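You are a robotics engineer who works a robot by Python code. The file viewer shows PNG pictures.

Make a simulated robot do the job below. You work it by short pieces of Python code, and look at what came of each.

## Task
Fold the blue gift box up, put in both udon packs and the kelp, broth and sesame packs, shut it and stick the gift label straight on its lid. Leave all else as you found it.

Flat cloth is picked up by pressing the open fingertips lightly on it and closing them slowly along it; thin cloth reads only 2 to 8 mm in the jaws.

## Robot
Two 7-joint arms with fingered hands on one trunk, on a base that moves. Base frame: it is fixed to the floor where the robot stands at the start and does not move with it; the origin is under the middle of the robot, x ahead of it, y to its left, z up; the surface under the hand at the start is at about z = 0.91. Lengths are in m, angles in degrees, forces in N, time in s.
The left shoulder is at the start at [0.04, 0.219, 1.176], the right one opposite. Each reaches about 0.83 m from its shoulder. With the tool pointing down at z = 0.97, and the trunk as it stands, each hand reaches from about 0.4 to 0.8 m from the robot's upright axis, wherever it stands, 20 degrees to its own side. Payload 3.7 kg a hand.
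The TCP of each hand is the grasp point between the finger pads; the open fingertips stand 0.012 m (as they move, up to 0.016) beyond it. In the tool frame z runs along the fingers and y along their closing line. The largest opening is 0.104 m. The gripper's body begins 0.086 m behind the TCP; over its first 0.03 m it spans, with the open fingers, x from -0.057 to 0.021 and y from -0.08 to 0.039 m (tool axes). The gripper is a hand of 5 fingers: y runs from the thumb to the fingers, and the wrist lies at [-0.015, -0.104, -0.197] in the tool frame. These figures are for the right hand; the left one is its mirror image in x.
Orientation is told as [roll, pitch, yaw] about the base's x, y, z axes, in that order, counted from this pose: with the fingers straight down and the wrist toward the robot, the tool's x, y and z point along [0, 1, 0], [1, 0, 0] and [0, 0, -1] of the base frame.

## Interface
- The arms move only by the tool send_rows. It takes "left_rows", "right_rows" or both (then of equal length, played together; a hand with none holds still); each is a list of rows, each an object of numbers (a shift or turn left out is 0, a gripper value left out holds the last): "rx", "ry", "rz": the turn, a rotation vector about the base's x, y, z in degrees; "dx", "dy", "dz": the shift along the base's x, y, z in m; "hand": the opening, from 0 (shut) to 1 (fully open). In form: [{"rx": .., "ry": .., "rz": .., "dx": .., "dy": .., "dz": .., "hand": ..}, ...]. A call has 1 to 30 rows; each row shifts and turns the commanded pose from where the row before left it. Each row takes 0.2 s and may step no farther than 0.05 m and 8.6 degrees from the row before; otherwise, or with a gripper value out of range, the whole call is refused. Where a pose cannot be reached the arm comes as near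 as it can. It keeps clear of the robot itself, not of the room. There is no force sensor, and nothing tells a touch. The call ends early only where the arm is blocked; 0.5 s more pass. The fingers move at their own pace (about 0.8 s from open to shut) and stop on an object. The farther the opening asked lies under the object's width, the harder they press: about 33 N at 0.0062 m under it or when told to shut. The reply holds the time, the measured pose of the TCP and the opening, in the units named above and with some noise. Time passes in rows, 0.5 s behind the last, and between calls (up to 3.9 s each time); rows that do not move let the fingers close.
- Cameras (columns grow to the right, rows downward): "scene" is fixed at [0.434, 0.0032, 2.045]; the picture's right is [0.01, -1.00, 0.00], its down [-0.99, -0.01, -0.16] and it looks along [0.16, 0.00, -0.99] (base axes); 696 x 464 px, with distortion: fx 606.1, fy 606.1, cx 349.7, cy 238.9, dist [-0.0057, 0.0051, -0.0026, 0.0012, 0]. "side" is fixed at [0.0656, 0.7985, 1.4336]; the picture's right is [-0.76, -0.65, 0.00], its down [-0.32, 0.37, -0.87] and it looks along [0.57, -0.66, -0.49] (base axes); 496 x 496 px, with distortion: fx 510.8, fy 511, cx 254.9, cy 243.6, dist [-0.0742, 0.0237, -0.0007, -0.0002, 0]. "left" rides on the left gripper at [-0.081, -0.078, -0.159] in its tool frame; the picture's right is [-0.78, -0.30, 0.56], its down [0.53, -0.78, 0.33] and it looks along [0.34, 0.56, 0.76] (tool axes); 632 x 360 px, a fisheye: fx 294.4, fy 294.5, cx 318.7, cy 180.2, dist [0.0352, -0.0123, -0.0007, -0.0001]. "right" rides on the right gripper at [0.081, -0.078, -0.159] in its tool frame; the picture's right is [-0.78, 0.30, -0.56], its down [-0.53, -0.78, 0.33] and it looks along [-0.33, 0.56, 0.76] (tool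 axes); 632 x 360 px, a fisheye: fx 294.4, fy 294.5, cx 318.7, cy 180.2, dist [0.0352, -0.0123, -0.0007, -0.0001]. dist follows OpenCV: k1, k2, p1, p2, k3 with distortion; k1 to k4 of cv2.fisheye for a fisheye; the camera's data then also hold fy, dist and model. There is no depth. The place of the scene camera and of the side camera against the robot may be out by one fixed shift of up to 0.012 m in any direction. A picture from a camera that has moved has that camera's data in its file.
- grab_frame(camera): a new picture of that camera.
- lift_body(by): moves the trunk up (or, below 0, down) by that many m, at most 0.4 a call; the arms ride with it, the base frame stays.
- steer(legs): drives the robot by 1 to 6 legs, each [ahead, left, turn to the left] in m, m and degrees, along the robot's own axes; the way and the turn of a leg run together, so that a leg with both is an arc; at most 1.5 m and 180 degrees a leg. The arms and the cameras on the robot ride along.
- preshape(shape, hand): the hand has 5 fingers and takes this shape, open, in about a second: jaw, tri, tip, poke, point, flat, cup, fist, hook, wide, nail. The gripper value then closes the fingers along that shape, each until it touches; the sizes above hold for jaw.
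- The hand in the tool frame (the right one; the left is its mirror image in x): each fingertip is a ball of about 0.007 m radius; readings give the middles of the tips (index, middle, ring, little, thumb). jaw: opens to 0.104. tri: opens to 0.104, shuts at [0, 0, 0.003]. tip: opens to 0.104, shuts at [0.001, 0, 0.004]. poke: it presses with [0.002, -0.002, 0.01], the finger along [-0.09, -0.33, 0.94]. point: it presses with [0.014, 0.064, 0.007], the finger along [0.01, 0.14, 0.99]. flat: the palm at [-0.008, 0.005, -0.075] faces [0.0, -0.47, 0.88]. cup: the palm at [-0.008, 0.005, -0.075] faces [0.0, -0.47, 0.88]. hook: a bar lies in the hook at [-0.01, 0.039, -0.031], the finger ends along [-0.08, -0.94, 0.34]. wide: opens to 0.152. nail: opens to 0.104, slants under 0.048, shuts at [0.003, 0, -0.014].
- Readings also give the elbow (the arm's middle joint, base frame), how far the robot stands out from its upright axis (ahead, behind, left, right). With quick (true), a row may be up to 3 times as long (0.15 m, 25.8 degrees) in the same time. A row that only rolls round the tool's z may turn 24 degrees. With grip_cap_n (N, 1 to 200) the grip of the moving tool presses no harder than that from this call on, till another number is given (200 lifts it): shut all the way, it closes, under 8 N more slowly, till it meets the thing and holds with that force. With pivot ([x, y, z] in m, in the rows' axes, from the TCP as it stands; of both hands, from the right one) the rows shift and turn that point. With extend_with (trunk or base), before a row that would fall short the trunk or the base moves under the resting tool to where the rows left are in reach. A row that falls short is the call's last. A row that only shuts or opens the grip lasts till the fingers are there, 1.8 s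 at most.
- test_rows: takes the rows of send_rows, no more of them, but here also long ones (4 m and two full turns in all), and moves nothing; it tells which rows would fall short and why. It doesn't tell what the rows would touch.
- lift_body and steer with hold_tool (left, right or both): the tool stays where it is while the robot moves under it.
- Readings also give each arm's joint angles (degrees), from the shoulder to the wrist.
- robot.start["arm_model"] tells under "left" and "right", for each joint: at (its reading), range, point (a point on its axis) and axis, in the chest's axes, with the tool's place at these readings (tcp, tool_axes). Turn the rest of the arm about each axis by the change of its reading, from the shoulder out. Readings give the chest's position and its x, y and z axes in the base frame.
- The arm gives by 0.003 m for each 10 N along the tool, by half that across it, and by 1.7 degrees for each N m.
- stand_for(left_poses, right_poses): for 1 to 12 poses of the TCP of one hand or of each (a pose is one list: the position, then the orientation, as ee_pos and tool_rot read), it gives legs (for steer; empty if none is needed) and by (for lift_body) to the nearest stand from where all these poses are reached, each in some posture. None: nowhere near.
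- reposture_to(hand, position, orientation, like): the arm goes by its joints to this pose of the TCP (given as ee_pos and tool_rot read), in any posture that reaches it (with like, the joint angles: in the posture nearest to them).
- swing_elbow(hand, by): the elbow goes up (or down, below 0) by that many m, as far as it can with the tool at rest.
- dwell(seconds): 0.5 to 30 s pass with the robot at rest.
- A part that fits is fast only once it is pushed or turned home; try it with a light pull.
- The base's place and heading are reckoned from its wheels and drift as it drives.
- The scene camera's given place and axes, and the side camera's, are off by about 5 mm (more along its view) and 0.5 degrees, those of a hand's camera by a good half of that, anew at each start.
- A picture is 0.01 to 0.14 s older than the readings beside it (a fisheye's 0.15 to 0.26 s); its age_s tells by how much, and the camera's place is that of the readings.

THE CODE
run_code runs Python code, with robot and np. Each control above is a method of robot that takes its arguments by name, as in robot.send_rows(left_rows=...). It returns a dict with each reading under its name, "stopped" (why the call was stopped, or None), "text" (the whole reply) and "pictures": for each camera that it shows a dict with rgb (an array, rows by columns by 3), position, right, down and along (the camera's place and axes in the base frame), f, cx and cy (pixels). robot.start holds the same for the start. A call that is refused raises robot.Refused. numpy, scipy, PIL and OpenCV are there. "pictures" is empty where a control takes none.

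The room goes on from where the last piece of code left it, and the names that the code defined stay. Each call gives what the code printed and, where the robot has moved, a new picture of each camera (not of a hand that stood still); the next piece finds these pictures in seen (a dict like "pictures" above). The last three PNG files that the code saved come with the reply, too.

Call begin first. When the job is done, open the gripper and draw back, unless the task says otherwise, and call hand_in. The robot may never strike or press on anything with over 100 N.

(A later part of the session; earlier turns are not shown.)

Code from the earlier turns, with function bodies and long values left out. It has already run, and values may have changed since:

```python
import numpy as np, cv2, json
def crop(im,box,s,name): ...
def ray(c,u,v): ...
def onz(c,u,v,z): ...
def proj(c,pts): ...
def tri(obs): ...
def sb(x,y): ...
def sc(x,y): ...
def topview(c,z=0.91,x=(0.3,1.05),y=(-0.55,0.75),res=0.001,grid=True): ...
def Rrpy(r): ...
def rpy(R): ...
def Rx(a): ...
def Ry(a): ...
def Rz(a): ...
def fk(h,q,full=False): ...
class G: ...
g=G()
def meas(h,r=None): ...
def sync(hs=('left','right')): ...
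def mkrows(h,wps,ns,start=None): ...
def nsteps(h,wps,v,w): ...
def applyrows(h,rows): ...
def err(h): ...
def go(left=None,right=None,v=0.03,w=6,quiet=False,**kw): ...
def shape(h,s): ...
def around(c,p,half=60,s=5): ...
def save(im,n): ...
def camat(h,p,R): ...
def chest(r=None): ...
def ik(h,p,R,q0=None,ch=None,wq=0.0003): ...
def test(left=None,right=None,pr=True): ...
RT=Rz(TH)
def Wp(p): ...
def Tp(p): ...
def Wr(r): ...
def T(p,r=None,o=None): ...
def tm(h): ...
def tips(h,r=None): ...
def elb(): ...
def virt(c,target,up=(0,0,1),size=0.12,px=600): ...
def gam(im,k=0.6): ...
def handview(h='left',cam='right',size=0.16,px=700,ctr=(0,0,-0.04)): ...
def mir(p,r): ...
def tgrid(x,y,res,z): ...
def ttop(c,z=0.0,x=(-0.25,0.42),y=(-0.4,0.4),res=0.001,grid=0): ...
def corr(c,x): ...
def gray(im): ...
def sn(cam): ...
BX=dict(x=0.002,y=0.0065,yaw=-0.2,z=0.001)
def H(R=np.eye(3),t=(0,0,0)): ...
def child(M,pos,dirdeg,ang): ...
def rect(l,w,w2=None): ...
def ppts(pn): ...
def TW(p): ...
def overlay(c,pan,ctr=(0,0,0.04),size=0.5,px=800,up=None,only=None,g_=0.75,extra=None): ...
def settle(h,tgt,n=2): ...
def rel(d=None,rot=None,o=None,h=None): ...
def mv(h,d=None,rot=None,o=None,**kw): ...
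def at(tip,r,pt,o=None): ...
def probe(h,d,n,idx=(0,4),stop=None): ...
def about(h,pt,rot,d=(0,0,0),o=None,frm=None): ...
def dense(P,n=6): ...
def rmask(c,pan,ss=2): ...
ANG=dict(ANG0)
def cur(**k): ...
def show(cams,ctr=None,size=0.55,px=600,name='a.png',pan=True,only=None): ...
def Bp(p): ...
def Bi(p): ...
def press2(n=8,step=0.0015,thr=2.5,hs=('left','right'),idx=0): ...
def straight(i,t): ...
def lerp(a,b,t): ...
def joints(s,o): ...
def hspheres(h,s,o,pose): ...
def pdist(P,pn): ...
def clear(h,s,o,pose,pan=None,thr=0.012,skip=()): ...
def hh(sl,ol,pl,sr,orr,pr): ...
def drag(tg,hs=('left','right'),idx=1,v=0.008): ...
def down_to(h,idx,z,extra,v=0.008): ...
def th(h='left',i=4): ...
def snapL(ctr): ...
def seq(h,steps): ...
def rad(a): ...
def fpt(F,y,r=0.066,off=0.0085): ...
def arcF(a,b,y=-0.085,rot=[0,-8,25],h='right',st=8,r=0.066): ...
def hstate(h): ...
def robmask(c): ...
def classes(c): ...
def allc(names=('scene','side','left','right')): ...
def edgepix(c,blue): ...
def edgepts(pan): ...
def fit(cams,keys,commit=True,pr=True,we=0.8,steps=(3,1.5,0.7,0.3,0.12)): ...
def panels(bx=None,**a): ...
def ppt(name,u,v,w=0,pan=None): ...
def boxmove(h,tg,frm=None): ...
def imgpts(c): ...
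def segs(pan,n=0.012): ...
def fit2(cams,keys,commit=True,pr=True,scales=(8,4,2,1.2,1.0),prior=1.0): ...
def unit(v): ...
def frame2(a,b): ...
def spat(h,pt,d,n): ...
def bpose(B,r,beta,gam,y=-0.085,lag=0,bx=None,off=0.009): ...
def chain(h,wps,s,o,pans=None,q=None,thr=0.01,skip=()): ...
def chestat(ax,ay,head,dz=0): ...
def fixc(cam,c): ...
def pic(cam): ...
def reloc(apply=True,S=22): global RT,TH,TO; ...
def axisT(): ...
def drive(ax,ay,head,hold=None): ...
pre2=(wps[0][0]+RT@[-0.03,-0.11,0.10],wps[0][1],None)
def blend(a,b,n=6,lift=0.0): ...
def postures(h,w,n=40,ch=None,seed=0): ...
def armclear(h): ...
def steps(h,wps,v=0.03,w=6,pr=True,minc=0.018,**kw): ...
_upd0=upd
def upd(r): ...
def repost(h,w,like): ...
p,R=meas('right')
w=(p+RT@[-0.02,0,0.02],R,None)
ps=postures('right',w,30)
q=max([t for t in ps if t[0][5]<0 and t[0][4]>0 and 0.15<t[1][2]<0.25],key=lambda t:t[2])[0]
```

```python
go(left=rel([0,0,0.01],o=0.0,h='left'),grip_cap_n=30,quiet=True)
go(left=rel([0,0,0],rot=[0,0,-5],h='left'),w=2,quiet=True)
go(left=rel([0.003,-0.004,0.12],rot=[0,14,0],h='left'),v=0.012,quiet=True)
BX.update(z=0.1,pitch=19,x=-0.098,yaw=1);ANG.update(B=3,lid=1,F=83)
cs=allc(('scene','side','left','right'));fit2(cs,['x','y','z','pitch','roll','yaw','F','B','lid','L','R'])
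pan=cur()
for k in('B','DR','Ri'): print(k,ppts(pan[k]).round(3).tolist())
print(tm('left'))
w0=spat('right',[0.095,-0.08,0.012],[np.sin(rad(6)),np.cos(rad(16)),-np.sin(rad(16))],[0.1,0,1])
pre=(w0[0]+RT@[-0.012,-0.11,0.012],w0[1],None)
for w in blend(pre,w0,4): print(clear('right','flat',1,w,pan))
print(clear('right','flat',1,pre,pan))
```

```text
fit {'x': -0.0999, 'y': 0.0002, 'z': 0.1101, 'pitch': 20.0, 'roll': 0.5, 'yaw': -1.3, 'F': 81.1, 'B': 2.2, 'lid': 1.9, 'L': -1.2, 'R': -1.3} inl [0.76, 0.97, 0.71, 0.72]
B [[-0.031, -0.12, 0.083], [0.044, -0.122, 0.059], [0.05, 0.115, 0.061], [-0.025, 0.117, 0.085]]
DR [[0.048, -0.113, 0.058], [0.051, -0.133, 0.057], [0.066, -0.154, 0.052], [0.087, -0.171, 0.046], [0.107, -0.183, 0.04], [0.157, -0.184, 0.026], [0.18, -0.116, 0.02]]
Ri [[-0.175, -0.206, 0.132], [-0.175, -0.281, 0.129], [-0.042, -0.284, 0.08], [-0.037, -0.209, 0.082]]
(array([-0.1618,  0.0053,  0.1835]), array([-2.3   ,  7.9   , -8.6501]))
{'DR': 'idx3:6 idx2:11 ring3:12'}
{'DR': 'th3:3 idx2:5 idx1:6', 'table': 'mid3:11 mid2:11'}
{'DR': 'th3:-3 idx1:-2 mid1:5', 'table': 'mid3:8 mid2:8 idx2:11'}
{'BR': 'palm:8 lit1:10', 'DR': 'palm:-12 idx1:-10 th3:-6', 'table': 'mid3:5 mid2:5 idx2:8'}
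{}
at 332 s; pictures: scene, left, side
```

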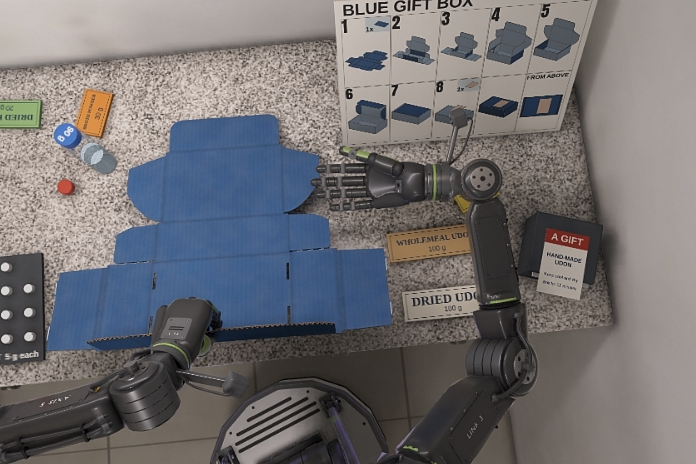

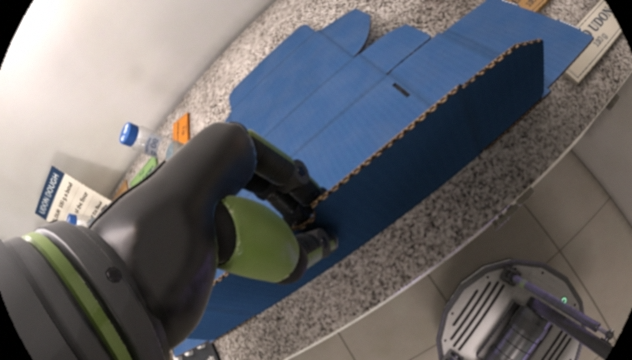

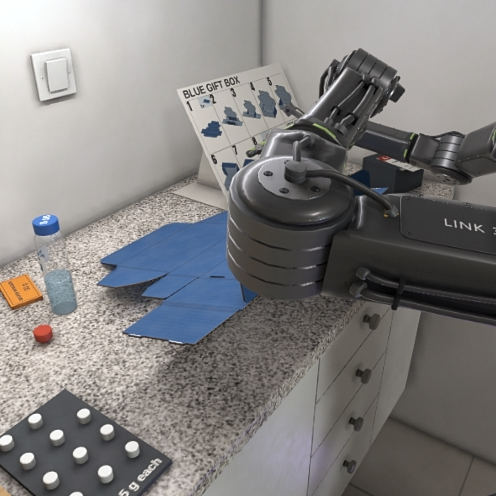

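```python
w0=spat('right',[0.066,-0.082,0.02],[np.sin(rad(4)),np.cos(rad(15)),-np.sin(rad(15))],[np.sin(rad(19)),0,1])
pre=(w0[0]+RT@[-0.008,-0.125,0.008],w0[1],None)
pre2=(pre[0]+RT@[-0.01,0,0.07],pre[1],None)
path=blend(g.cmd['right'],pre2,2)+blend(pre2,pre,2)
q=chain('right',path+blend(pre,w0,4),'flat',1,[pan]*8)
t=test(right=path+blend(pre,w0,4))
```

```text
0 e0.000 [ 19.  60.  -3.  66. 144. -81.  97.] elb [-0.26 -0.45  0.17] {}
1 e0.000 [ 18.  63.  -5.  64. 146. -81. 110.] elb [-0.27 -0.46  0.18] {}
2 e0.000 [ 20.  59.  -8.  59. 144. -84. 106.] elb [-0.26 -0.45  0.16] {}
3 e0.000 [ 24.  56. -10.  51. 142. -87. 101.] elb [-0.25 -0.43  0.15] {}
4 e0.000 [ 23.  54. -11.  56. 141. -82. 103.] elb [-0.25 -0.42  0.14] {'BR': 'lit3:6'}
5 e0.000 [ 23.  52. -12.  60. 140. -77. 104.] elb [-0.25 -0.42  0.14] {'BR': 'lit3:5 lit2:5 lit1:9'}
6 e0.000 [ 24.  50. -13.  63. 138. -73. 105.] elb [-0.25 -0.41  0.13] {'BR': 'lit1:-3 lit2:4 lit3:6', 'DR': 'th3:-7 th2:3 idx1:10'}
7 e0.000 [ 25.  48. -15.  65. 136. -69. 107.] elb [-0.24 -0.4   0.12] {'B': 'lit3:8', 'BR': 'palm:-13 lit1:-9 ring1:2', 'DR': 'th3:-10 th2:-8 idx1:1'}
every row is in reach
right fingertips at the last pose, as now bent (base frame): [[0.699, 0.156, 0.93], [0.677, 0.167, 0.931], [0.658, 0.16, 0.94], [0.639, 0.138, 0.96], [0.732, 0.115, 0.94]]
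at 332 s; pictures: scene, side
```

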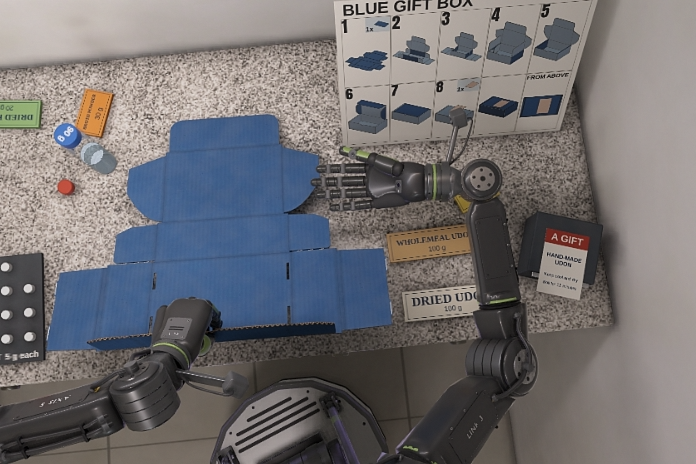

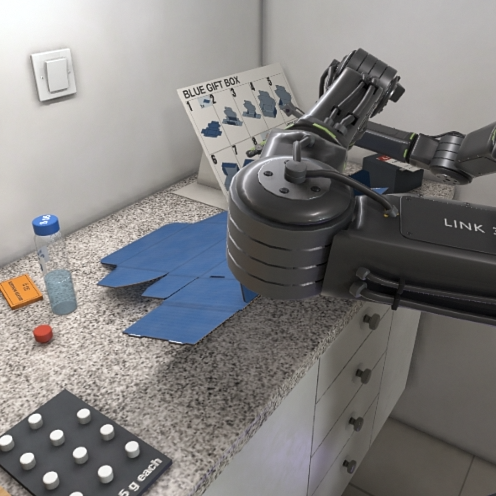

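```python
go(left=rel([0.018,0.004,0.04],rot=[0,5,0],h='left'),v=0.012,quiet=True)
BX.update(z=0.142,pitch=25.5,x=-0.092)
steps('right',path[:3],v=0.02)
cs=allc(('scene','side','left'));fit2(cs,['x','y','z','pitch','roll','yaw','F','B','lid'])
pan=cur()
for k in('B','DR'): print(k,ppts(pan[k]).round(3).tolist())
w0=spat('right',[0.064,-0.082,0.021],[np.sin(rad(4)),np.cos(rad(15)),-np.sin(rad(15))],[np.sin(rad(21)),0,1])
pre=(w0[0]+RT@[-0.008,-0.125,0.008],w0[1],None)
for w in [pre]+blend(pre,w0,5): print(clear('right','flat',1,w,pan))
```

```text
[ 18.  61.  -2.  67. 144. -81.  97.] [-0.26 -0.45  0.17] (np.float64(0.108), np.float64(0.192)) [ 0.6 -0.7  1.4] [-0.2 -0.  -0.2]
[ 17.  61.  -2.  65. 143. -82. 111.] [-0.27 -0.45  0.17] (np.float64(0.111), np.float64(0.185)) [-0.4  0.6  0.7] [-0.1 -0.   0. ]
[ 20.  58.  -4.  59. 141. -85. 107.] [-0.26 -0.44  0.16] (np.float64(0.087), np.float64(0.186)) [ 0.5 -0.2  0.5] [-0.3 -0.3  0.2]
fit {'x': -0.089, 'y': 0.0036, 'z': 0.1428, 'pitch': 25.2, 'roll': 0.8, 'yaw': -1.8, 'F': 81.7, 'B': 0.6, 'lid': 3.6} inl [0.75, 0.94, 0.68]
B [[-0.024, -0.117, 0.109], [0.048, -0.119, 0.076], [0.057, 0.118, 0.079], [-0.015, 0.12, 0.112]]
DR [[0.052, -0.111, 0.075], [0.054, -0.131, 0.073], [0.069, -0.151, 0.067], [0.089, -0.169, 0.059], [0.108, -0.181, 0.051], [0.157, -0.182, 0.032], [0.18, -0.115, 0.025]]
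{}
{}
{}
{'DR': 'th3:11'}
{'DR': 'th3:1 th2:2'}
{'BR': 'palm:0 lit1:9', 'DR': 'th2:-8 th3:-1 th1:2', 'table': 'idx2:11 idx3:11'}
at 336 s; pictures: scene, right, left, side
```

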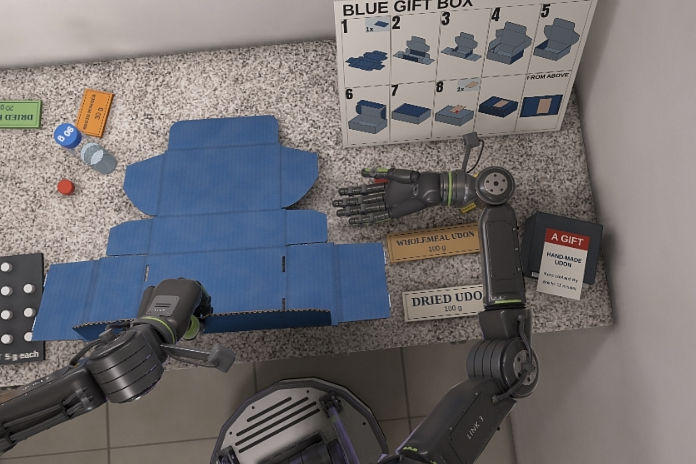

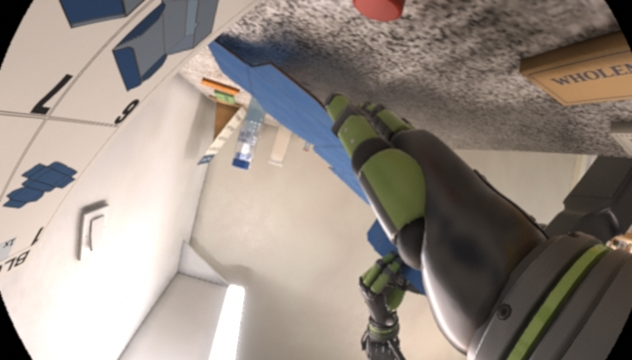

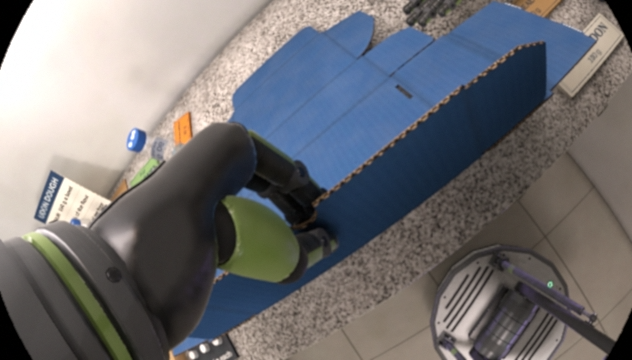

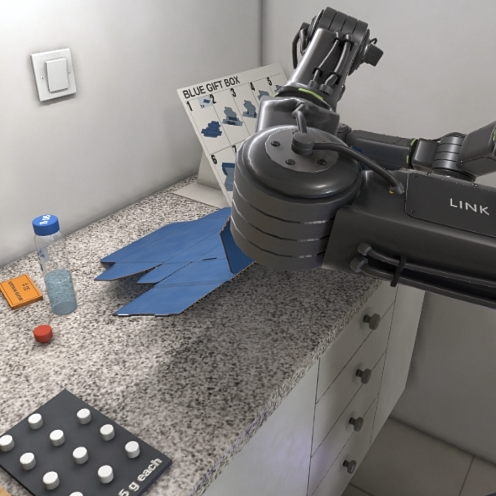

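```python
w0=spat('right',[0.062,-0.082,0.018],[np.sin(rad(4)),np.cos(rad(15)),-np.sin(rad(15))],[np.sin(rad(21)),0,1])
steps('right',[pre]+blend(pre,w0,3),v=0.012,pr=False);print(armclear('right'),err('right'))
a=gam(cv2.resize(pic('right')['rgb'],None,fx=1.3,fy=1.3))
bflat=dict(x=-0.088,y=0.006,z=0.001,yaw=-1,pitch=0,roll=0)
w1=spat('right',[0.072,-0.08,0.022],[np.sin(rad(2)),np.cos(rad(15)),-np.sin(rad(15))],[np.sin(rad(-8)),0,1])
Ld=T([-0.169,0.007,0.054],[0,-8,-5])
go(left=blend(g.cmd['left'],Ld,4),right=blend(g.cmd['right'],w1,4),v=0.012,w=3)
BX.update(bflat);BX.update(pitch=-8,z=0.012);ANG.update(B=0,lid=0,F=88,L=0,R=0)
cs=allc(('scene','side','left'));fit2(cs,['x','y','z','pitch','roll','yaw','F','B','lid','DR','BR'])
save(a,'b.png');show(cs,ctr=(0,0,0.04),size=0.6)
```

```text
(np.float64(0.044), np.float64(0.253)) (array([-0.6952, -0.7025,  1.2915]), array([-0.0522,  0.0106,  0.0823]))
left pos [0.4335 0.229  0.9637] rot [-0.1, -8.4, 1.7] err mm [ 0.2  0.4 -0.3] [-0.1 -0.4  0.1] w 0.0
right pos [0.6858 0.1263 1.0327] rot [165.5, 55.7, 84.8] err mm [ 0.4 -0.7  1.2] [-0.  -0.2  0.2] w 0.0
fit {'x': -0.0894, 'y': 0.0049, 'z': 0.0235, 'pitch': -14.8, 'roll': -0.5, 'yaw': 1.6, 'F': 96.7, 'B': -3.3, 'lid': 4.6, 'DR': 5.4, 'BR': -14.2} inl [0.76, 0.93, 0.54]
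at 345 s; pictures: scene, right, left, side, b.png, a.png
```

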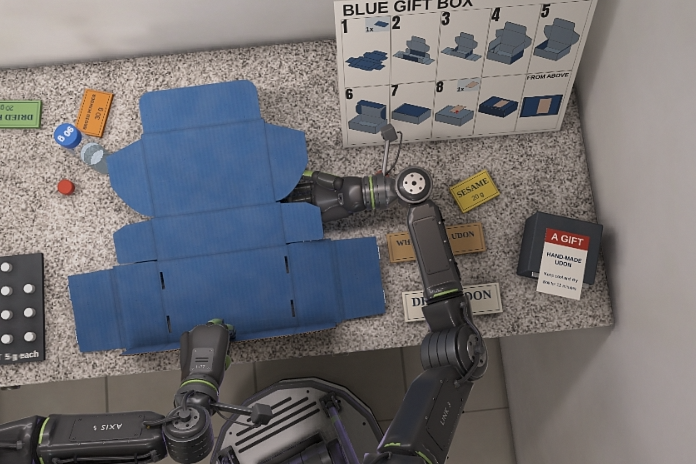

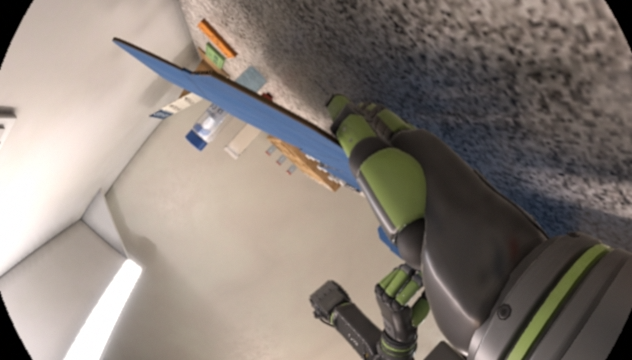

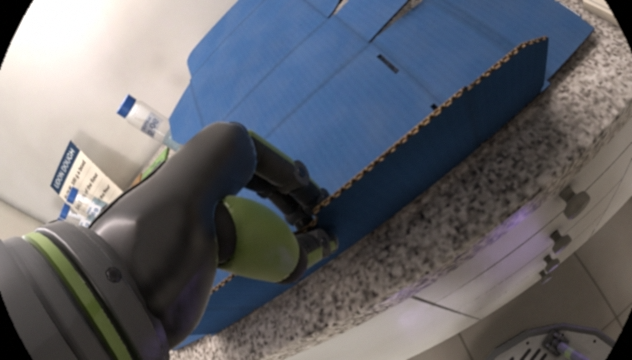

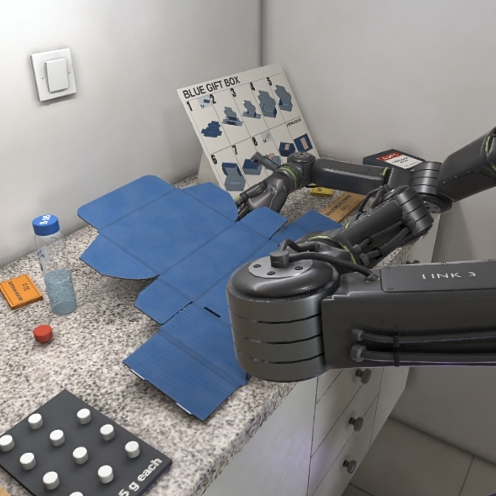

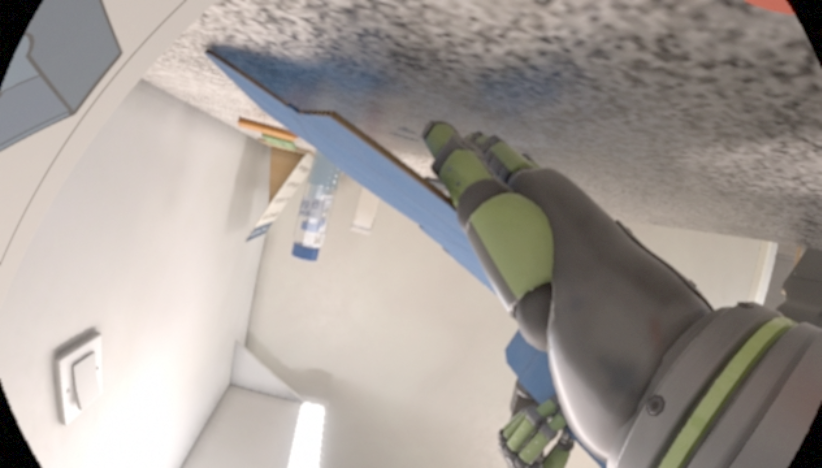

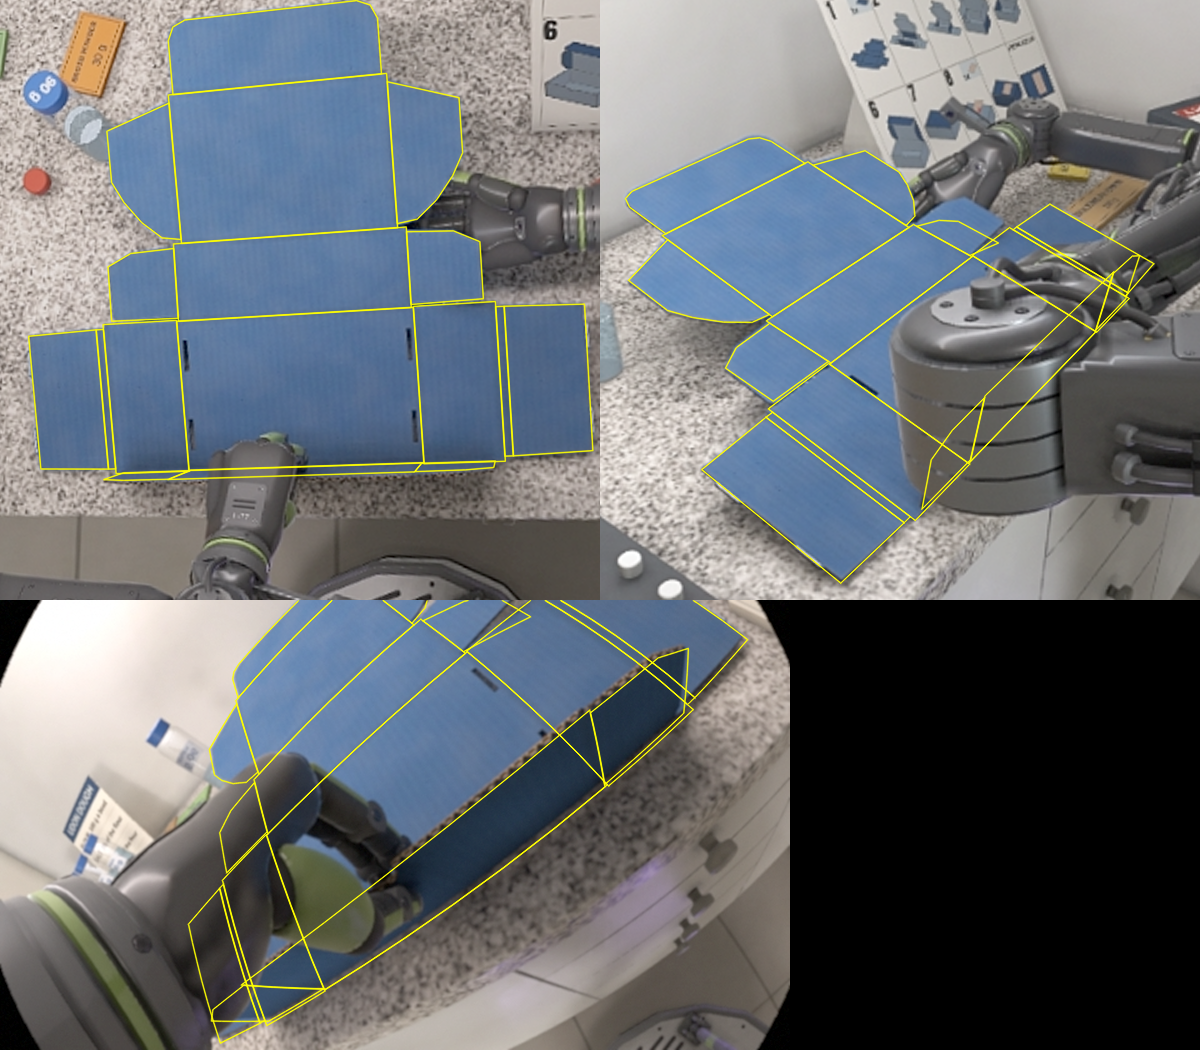

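```python
ANG['BR']=12
go(left=[T([-0.162,0.006,0.056],[0,-4,-2],0.45),T([-0.15,0.004,0.05],[0,2,0],1.0)],v=0.006,grip_cap_n=200,quiet=True)
for z in(0.035,0.025,0.017):
    go(left=T([-0.149,0.004,z],[0,2.5,0]),v=0.005,quiet=True);print(tips('left')[[0,1,4]].ravel(),(err('left')[0]@RT).round(1),(err('right')[0]@RT).round(1),(err('right')[1]@RT).round(1))
down_to('left',0,0.0098,0.004);print(tips('left')[[0,1,4]].ravel())
BX.update(pitch=0,z=0.001,roll=0);ANG.update(B=25,lid=0,F=85,BR=15,DR=5)
cs=allc(('scene','side','left'));fit2(cs,['x','y','z','pitch','roll','yaw','F','B','lid','DR','BR'])
print((err('right')[0]@RT).round(1),(err('right')[1]@RT).round(1),g.last['right_fingertips'])
show(cs,ctr=(0,0,0.04),size=0.6)
```

```text
[-0.0924 -0.005   0.0294 -0.0914  0.0141  0.0285 -0.2104  0.0046  0.0347] [-1.2  0.8 -0.4] [ 0.5 -0.8  1.1] [-0.1 -0.2  0.2]
[-0.0915 -0.0043  0.0224 -0.0895  0.0139  0.022  -0.2095  0.0049  0.0265] [-0.4  1.3  2. ] [-1.4 -0.1 -0. ] [-0.1 -0.2  0.2]
[-0.0892 -0.004   0.0201 -0.0886  0.0143  0.0192 -0.2074  0.005   0.0215] [1.8 1.4 6.4] [-0.1 -0.1  0.6] [-0.1 -0.4 -0. ]
left down [-0.087  -0.0047  0.0115] [ 3.8  0.2 14.6]
[-0.087  -0.0047  0.0115 -0.0849  0.0147  0.0108 -0.2052  0.0031  0.0092]
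fit {'x': -0.0764, 'y': 0.0099, 'z': 0.0049, 'pitch': 2.0, 'roll': 0.3, 'yaw': 5.1, 'F': 62.7, 'B': 35.1, 'lid': 1.9, 'DR': 3.4, 'BR': 44.9} inl [0.7, 0.93, 0.14]
[-1.1 -0.9 -0.5] [-1.5 -0.6 -0.1] [[0.0109, 0.0964, -0.0234], [-0.0103, 0.1061, -0.0195], [-0.0314, 0.0984, -0.024], [-0.0555, 0.0758, -0.0372], [0.0413, 0.0554, -0.0465]]
at 355 s; pictures: scene, right, left, side, a.png
```

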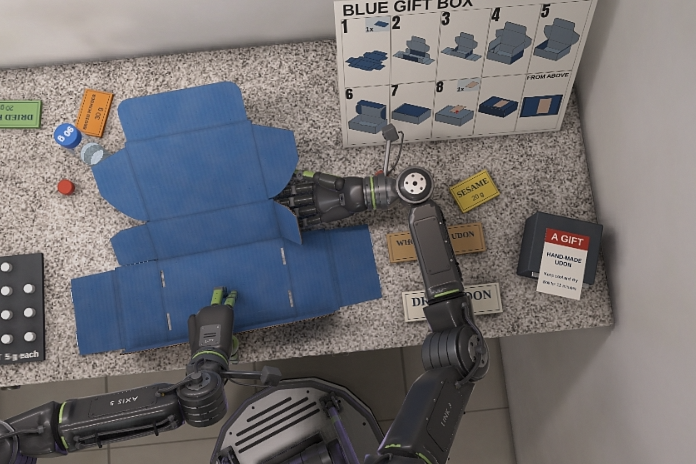

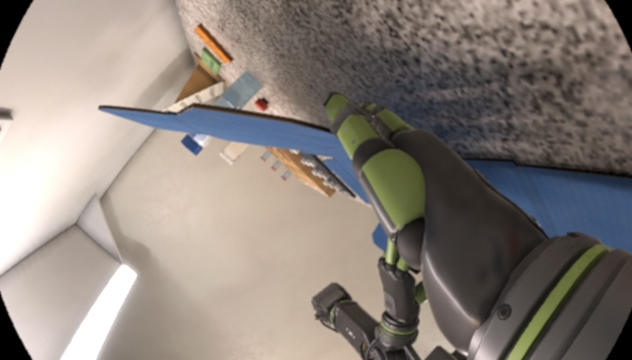

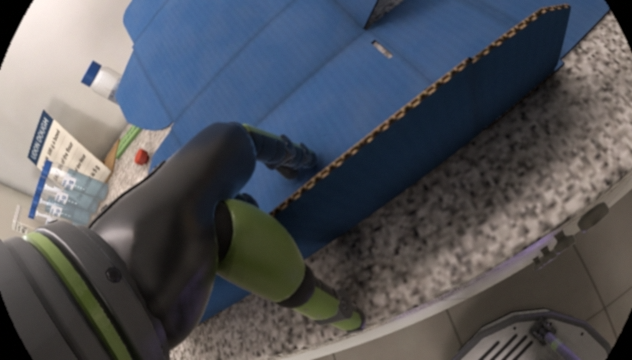

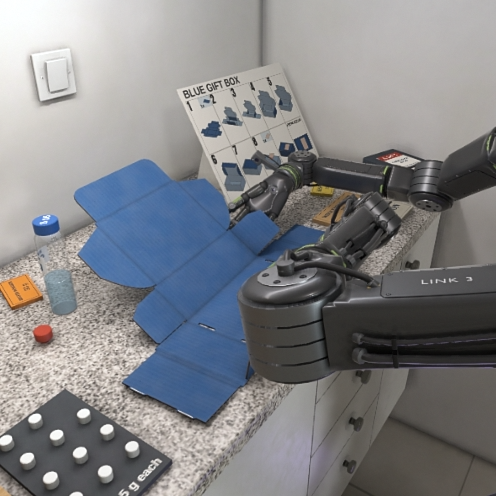

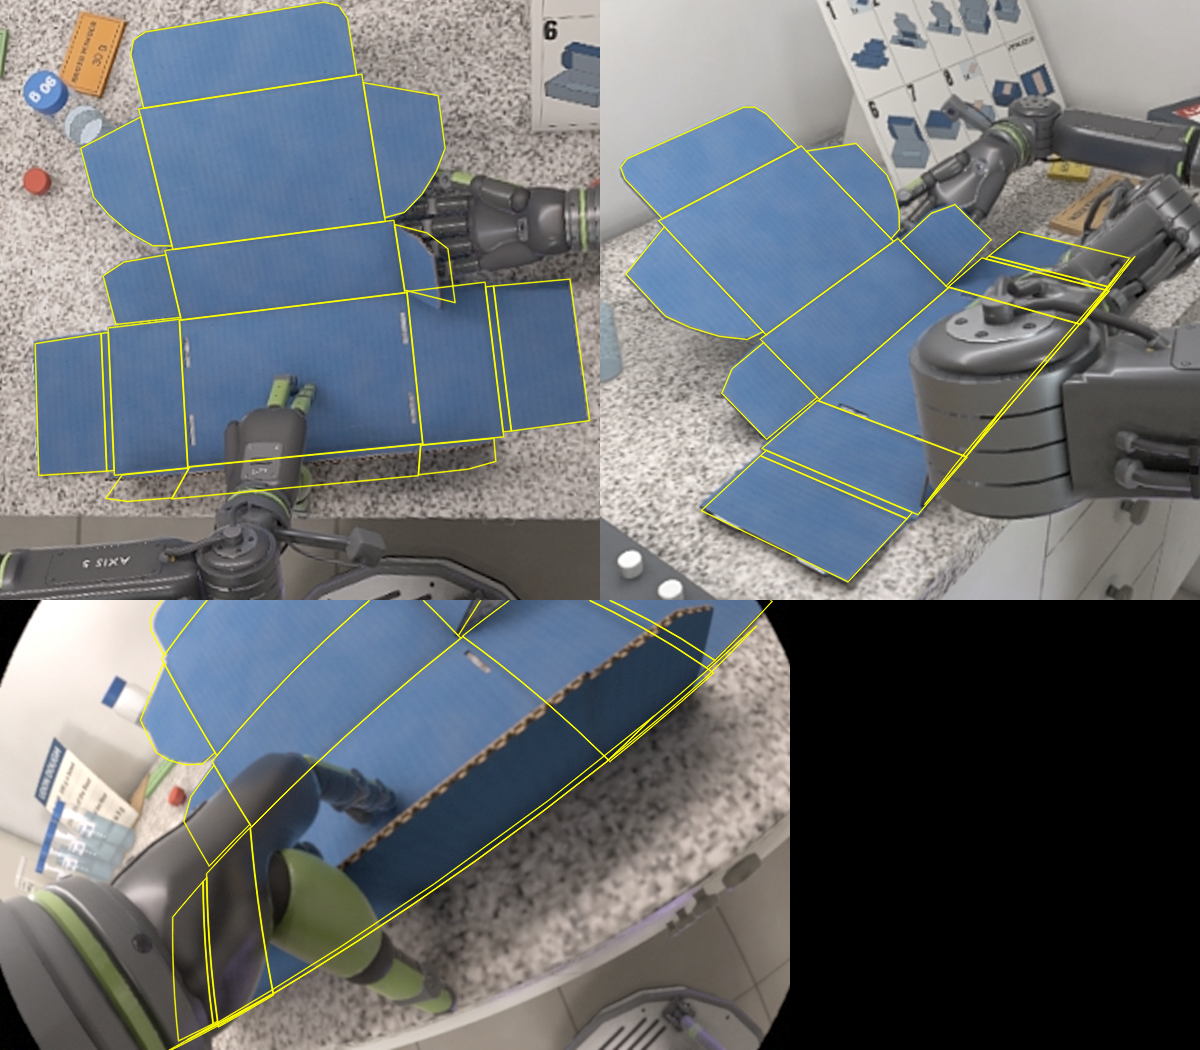

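```python
BX.update(pitch=0,roll=0,z=0.001);ANG.update(F=87,BR=55,B=33)
fit2(cs,['x','y','yaw','F','B','lid','DR','BR','pitch','z'],scales=(4,2,1.2,1))
print(clear('left','tri',1,meas('left'),cur()));print(clear('right','flat',1,meas('right'),cur()))
bflat=dict(BX,z=0.001,pitch=0,roll=0)
w=bpose(36,.10,-4,2,bx=bflat,y=-0.08);print(clear('right','flat',1,w,panels(bflat,F=87,B=38)))
go(right=blend(g.cmd['right'],w,3),left=[rel([0,0,0.002*(i+1)],h='left') for i in range(3)],v=0.008,w=3)
print(tips('left')[[0,1,4]].ravel(),armclear('right'))
ANG.update(B=40,BR=20)
cs=allc(('scene','side','left'));fit2(cs,['x','y','yaw','F','B','lid','DR','BR','pitch','z'],scales=(5,3,2,1.2,1))
show(cs,ctr=(0,0,0.04),size=0.6)
```

```text
fit {'x': -0.0766, 'y': 0.011, 'yaw': 4.6, 'F': 82.3, 'B': 36.2, 'lid': -0.4, 'DR': 0.5, 'BR': 58.1, 'pitch': 1.5, 'z': 0.004} inl [0.74, 0.82, 0.38]
{'base': 'mid3:-2 idx3:-1', 'F': 'ring3:-0 lit3:0 ring2:7', 'table': 'th3:2 mid3:3 idx3:4'}
{'B': 'ring3:-5 ring2:4 mid3:12', 'BR': 'ring3:-4 lit3:-3 ring2:4', 'DR': 'th3:3 th2:7'}
{'B': 'lit3:-6 ring3:-3 ring2:1', 'BR': 'lit1:-6 lit3:-4 palm:-3', 'lid': 'ring3:-4 ring2:1 idx3:1', 'DR': 'th3:-7 idx1:-3 th2:-2', 'capR': 'wr:2'}
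left pos [0.4585 0.2303 0.9243] rot [0.1, -0.5, 7.4] err mm [5.  2.4 9.9] [ 0.5 -3.   0.8] w 0.1036
right pos [0.6734 0.1294 1.0445] rot [132.9, 36.4, 71.0] err mm [1.8 0.5 2.2] [-0.3 -0.2 -0.4] w 0.0
[-0.0856 -0.0029  0.0119 -0.0836  0.0164  0.0111 -0.2038  0.0046  0.0115] (np.float64(0.026), np.float64(0.325))
fit {'x': -0.0745, 'y': 0.0113, 'yaw': 5.7, 'F': 76.2, 'B': 47.6, 'lid': 1.3, 'DR': 10.5, 'BR': 49.2, 'pitch': 2.7, 'z': 0.0045} inl [0.7, 0.77, 0.37]
at 358 s; pictures: scene, right, side, a.png
```

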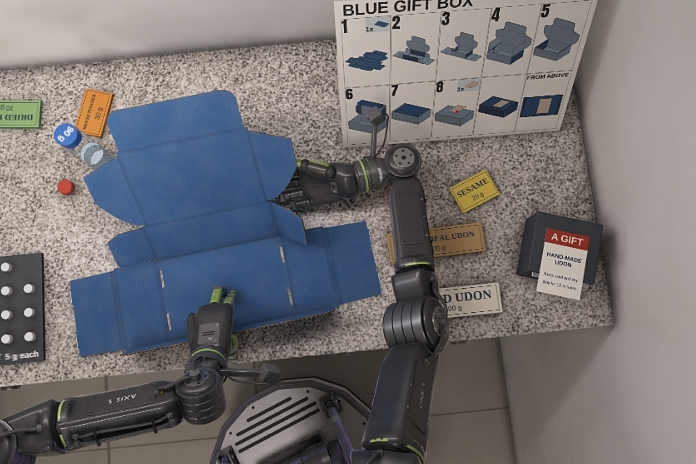

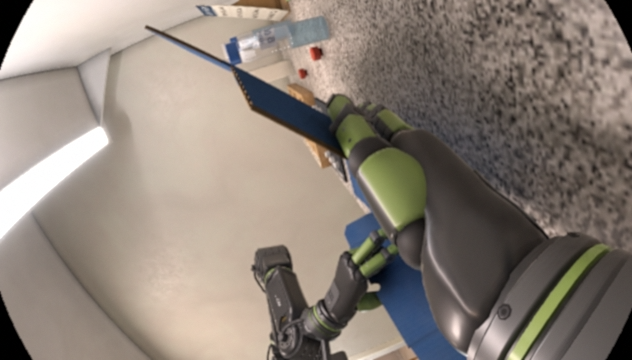

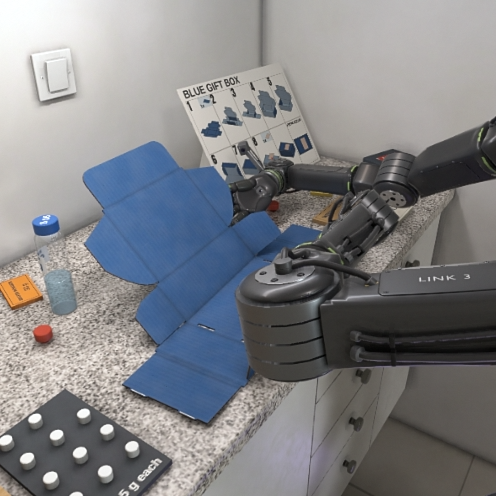

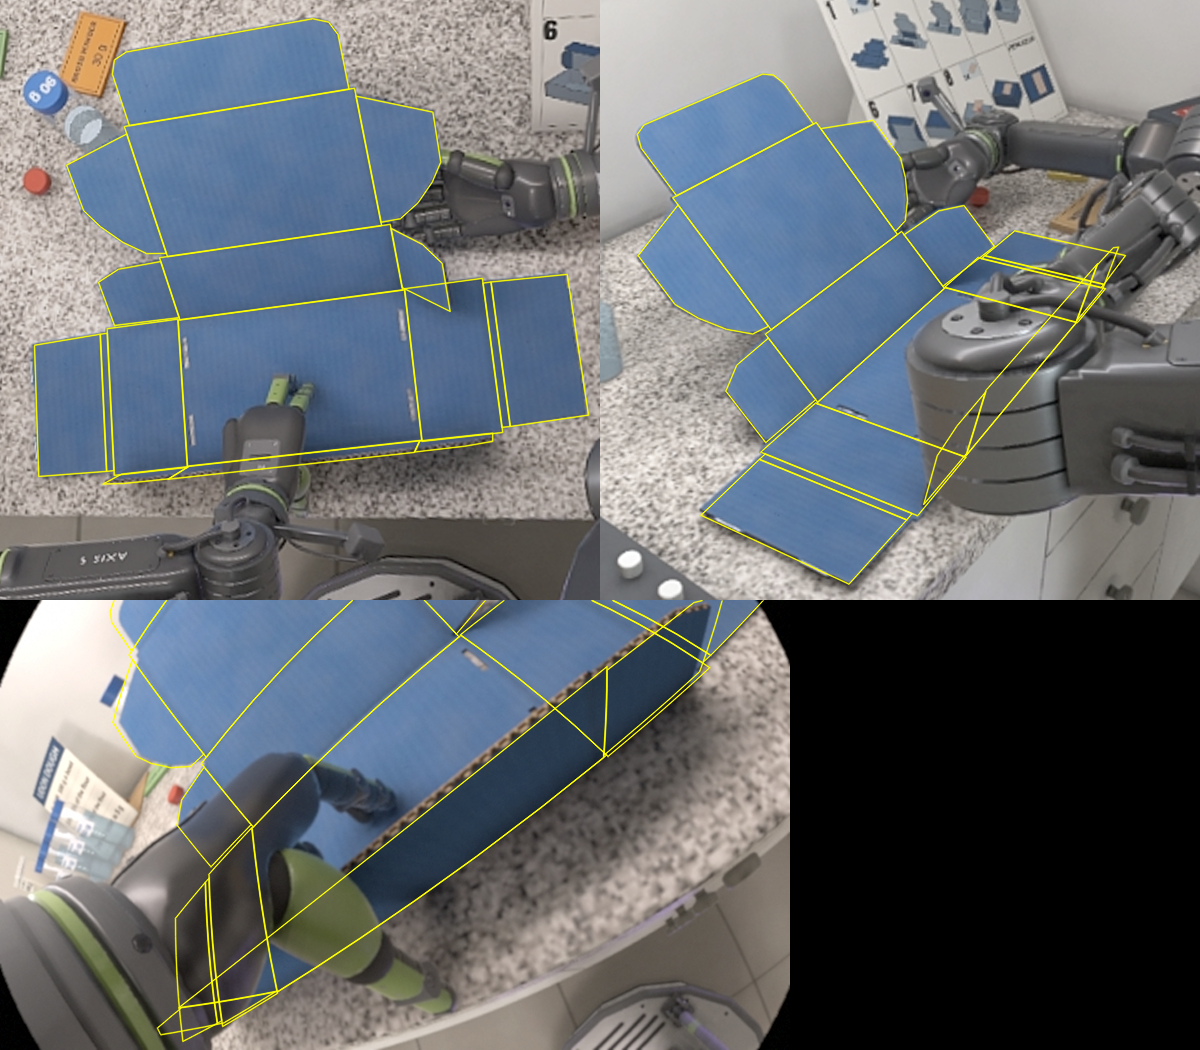

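```python
def safe(h,s,o,wps,keys=('table','card','wall','bottle','stand','capL','capR'),m=0.004,ok=()):
    for w in wps:
        c=clear(h,s,o,w,None,thr=m)
        bad={k:v for k,v in c.items() if k in keys and k not in ok}
        if bad: raise RuntimeError('unsafe %s'%bad)
print('cap',Tp(onz(pic('scene'),381,178,0.926)))
upd(robot.swing_elbow(hand='right',by=0.06));sync(['right']);print(elb()['right'],g.last['right_joint angles'],armclear('right'))
bflat=dict(x=-0.076,y=0.011,z=0.001,yaw=4,pitch=0,roll=0)
pl2=[(50,.10,1,10,-.065),(60,.095,8,13,-.04),(75,.085,13,15,-.02),(90,.075,15,16,-.01)]
wps=[bpose(*p[:4],y=p[4],bx=bflat) for p in pl2]
chain('right',wps,'flat',1,[panels(bflat,F=85,B=p[0]) for p in pl2],thr=0.006)
safe('right','flat',1,wps)
t=test(right=wps)
if 'every row' in t:
    steps('right',wps,v=0.01,w=3,minc=0.012)
    ANG.update(B=92,F=85,BR=45,DR=0,lid=0);BX.update(bflat)
    cs=allc(('scene','side','left','right'));fit2(cs,['x','y','yaw','F','B','lid','DR','BR'],scales=(6,3,2,1.2,1))
    show(cs,ctr=(-0.03,0,0.1),size=0.6)
```

```text
cap [ 0.1007 -0.2991  0.016 ]
[-0.1739 -0.3436  0.175 ] [50.8, 44.4, -51.8, 35.6, 160.5, -94.8, 36.7] (np.float64(0.026), np.float64(0.3))
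0 e0.000 [  56.   42.  -54.   32.  154. -103.   26.] elb [-0.16 -0.33  0.19] {'B': 'lit3:-5 ring3:-4 lit2:1', 'BR': 'lit3:-1 lit2:1 lit1:2', 'lid': 'th3:-6 ring3:-6 idx3:-2', 'DR': 'palm:-8 th3:-7 th2:-4'}
1 e0.000 [  60.   37.  -56.   27.  150. -109.   17.] elb [-0.15 -0.3   0.19] {'B': 'ring3:-5 lit3:-1 ring2:4', 'lid': 'th2:-6 th3:-6 ring3:-5', 'DR': 'th1:-13 th2:-9 th3:-6'}
2 e0.000 [  57.   42.  -56.   42.  146. -103.    8.] elb [-0.16 -0.32  0.19] {'B': 'ring3:-4 lit3:2 mid3:3', 'lid': 'mid3:1 idx3:1 th2:1', 'DR': 'th1:-0 th2:1'}
3 e0.000 [ 53.  48. -55.  59. 142. -93.  -1.] elb [-0.17 -0.36  0.19] {'B': 'ring3:-4 mid3:1 lit3:4', 'lid': 'idx3:1 mid3:1 th3:3', 'DR': 'th1:4 th2:5'}
every row is in reach
right fingertips at the last pose, as now bent (base frame): [[0.61, 0.244, 1.01], [0.609, 0.249, 0.986], [0.613, 0.235, 0.969], [0.621, 0.205, 0.954], [0.621, 0.21, 1.051]]
[  54.   41.  -45.   32.  148. -104.   28.] [-0.16 -0.33  0.18] (np.float64(0.051), np.float64(0.319)) [ 1.5 -1.1 -0.6] [ 0.1  0.2 -0.1]
[  58.   37.  -46.   29.  143. -110.   19.] [-0.15 -0.3   0.19] (np.float64(0.06), np.float64(0.344)) [ 0.7 -0.8  0.7] [ 0.2  0.1 -0.2]
[  54.   40.  -46.   43.  139. -105.   10.] [-0.16 -0.32  0.18] (np.float64(0.077), np.float64(0.325)) [ 0.5 -0.8 -0.1] [0.3 0.  0.1]
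[ 48.  45. -44.  60. 135. -96.   3.] [-0.18 -0.35  0.17] (np.float64(0.093), np.float64(0.292)) [ 0.7 -0.3 -0. ] [ 0.2  0.1 -0. ]
fit {'x': -0.0766, 'y': 0.0095, 'yaw': 4.2, 'F': 85.1, 'B': 87.4, 'lid': 6.1, 'DR': 3.1, 'BR': 48.8} inl [0.61, 0.64, 0.4, 0.3]
at 366 s; pictures: scene, right, side, a.png
```

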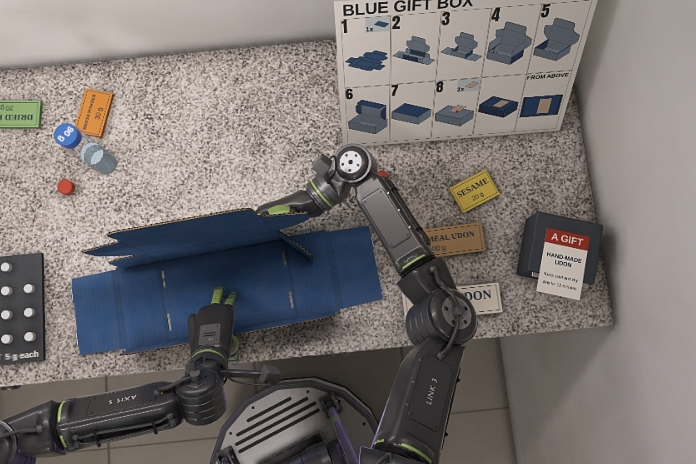

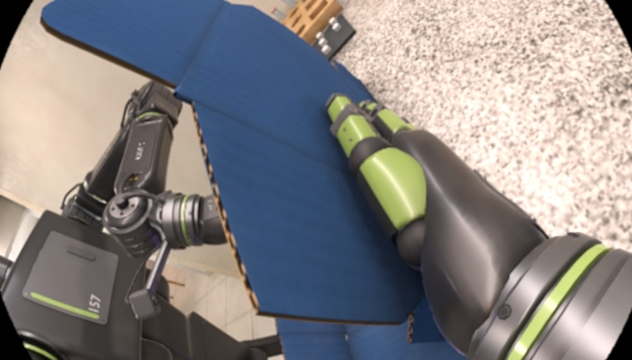

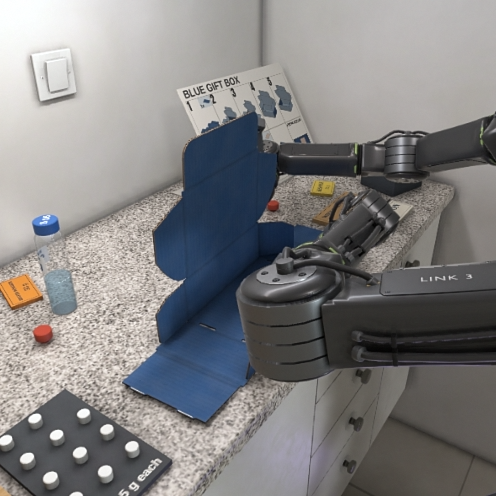

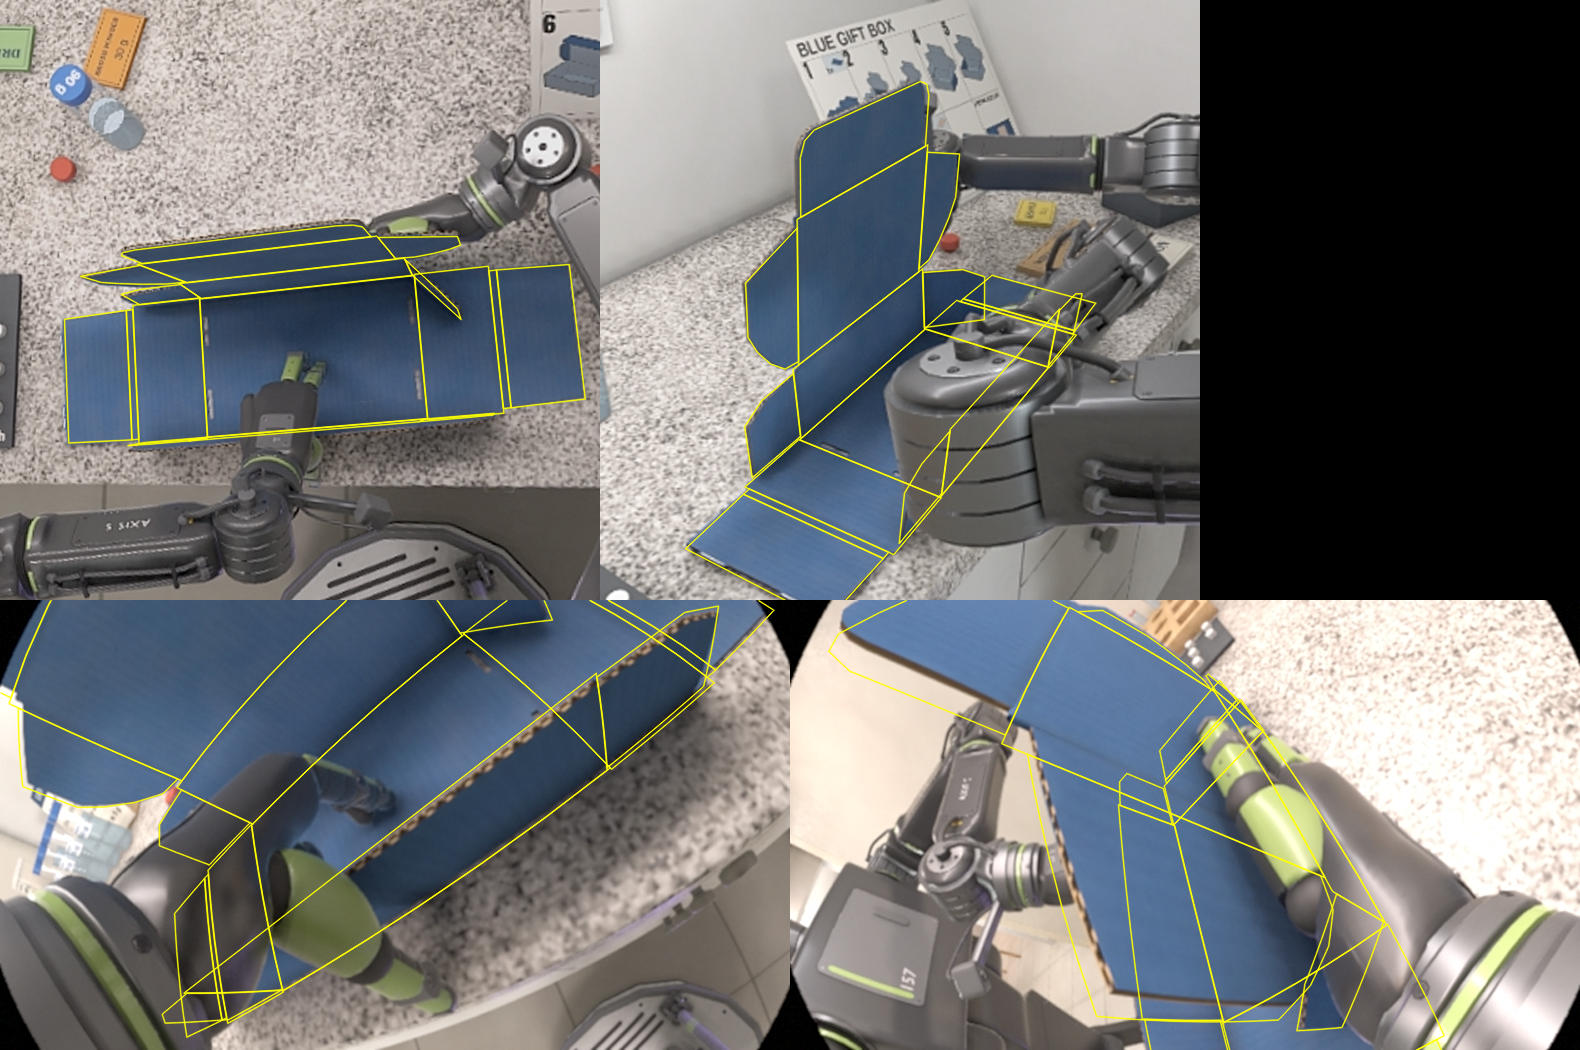

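```python
back=[wps[2],wps[1],bpose(50,.10,3,12,y=-.075,bx=bflat),bpose(44,.105,-3,12,y=-.11,bx=bflat),bpose(42,.11,-8,10,y=-.2,bx=bflat)]
safe('right','flat',1,back);t=test(right=back)
if 'every row' in t:
    steps('right',back,v=0.012,w=3,minc=0.012,pr=False)
    up=[rel([-0.01,-0.03,0.06],h='right')];safe('right','flat',1,up);steps('right',up)
    ANG.update(B=48,lid=0,DR=0)
    cs=allc(('scene','side','left'));fit2(cs,['x','y','yaw','F','B','lid','DR','BR'],scales=(6,3,2,1.2,1))
```

```text
right hand would fall short: row 5 (row 5: joint 5, 6 at its end (1 is at the shoulder); short by 0.063 m and 4.0 degrees; the last pose is in reach with the trunk moved by -0.1 m; with extend_with the robot looks for a place from which the rows are in reach)
right fingertips at the last pose, as now bent (base frame): [[0.74, 0.074, 0.996], [0.724, 0.078, 0.977], [0.709, 0.061, 0.966], [0.695, 0.031, 0.961], [0.761, 0.04, 1.031]]
at 366 s; pictures: scene, side
```

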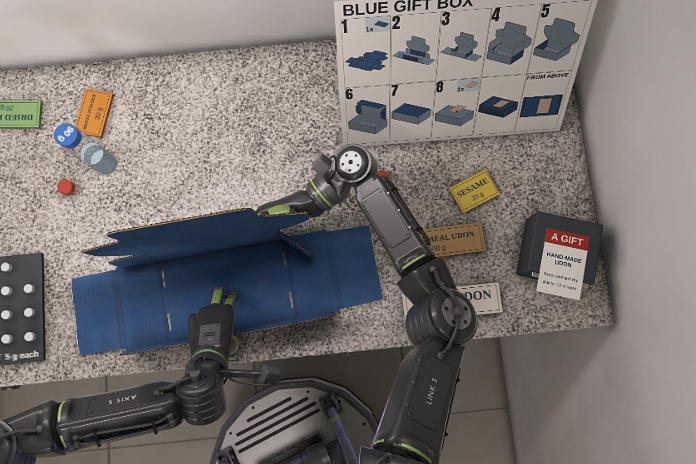

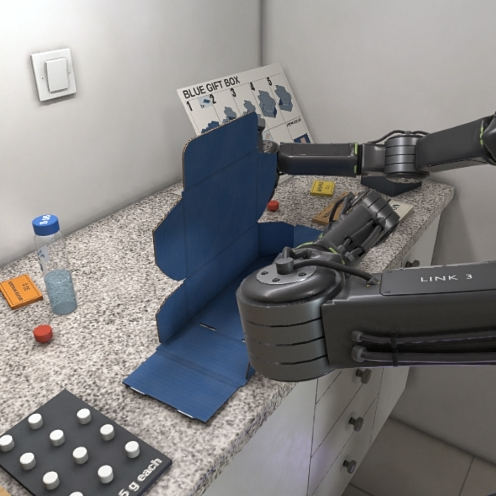

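```python
back=[wps[2],wps[1],bpose(50,.10,2,10,y=-.075,bx=bflat),bpose(45,.10,-6,4,y=-.11,bx=bflat),bpose(43,.10,-14,-2,y=-.16,bx=bflat),bpose(45,.10,-24,-4,y=-.215,bx=bflat)]
safe('right','flat',1,back);t=test(right=back)
if 'every row' in t:
    steps('right',back,v=0.012,w=3,minc=0.012,pr=False)
    ANG.update(B=48,lid=0,DR=0)
    cs=allc(('scene','side','left'));fit2(cs,['x','y','yaw','F','B','lid','DR','BR'],scales=(6,3,2,1.2,1));print(armclear('right'),g.last['right_joint angles'])
```

```text
every row is in reach
right fingertips at the last pose, as now bent (base frame): [[0.728, 0.052, 0.995], [0.716, 0.06, 0.975], [0.697, 0.05, 0.963], [0.674, 0.027, 0.957], [0.734, 0.014, 1.031]]
fit {'x': -0.0776, 'y': 0.0108, 'yaw': 4.1, 'F': 85.3, 'B': 47.4, 'lid': -0.0, 'DR': -0.9, 'BR': 47.0} inl [0.72, 0.78, 0.45]
(np.float64(0.079), np.float64(0.193)) [11.7, 58.7, -2.9, 67.9, 142.5, -78.4, 43.6]
at 374 s; pictures: scene, right, side
```

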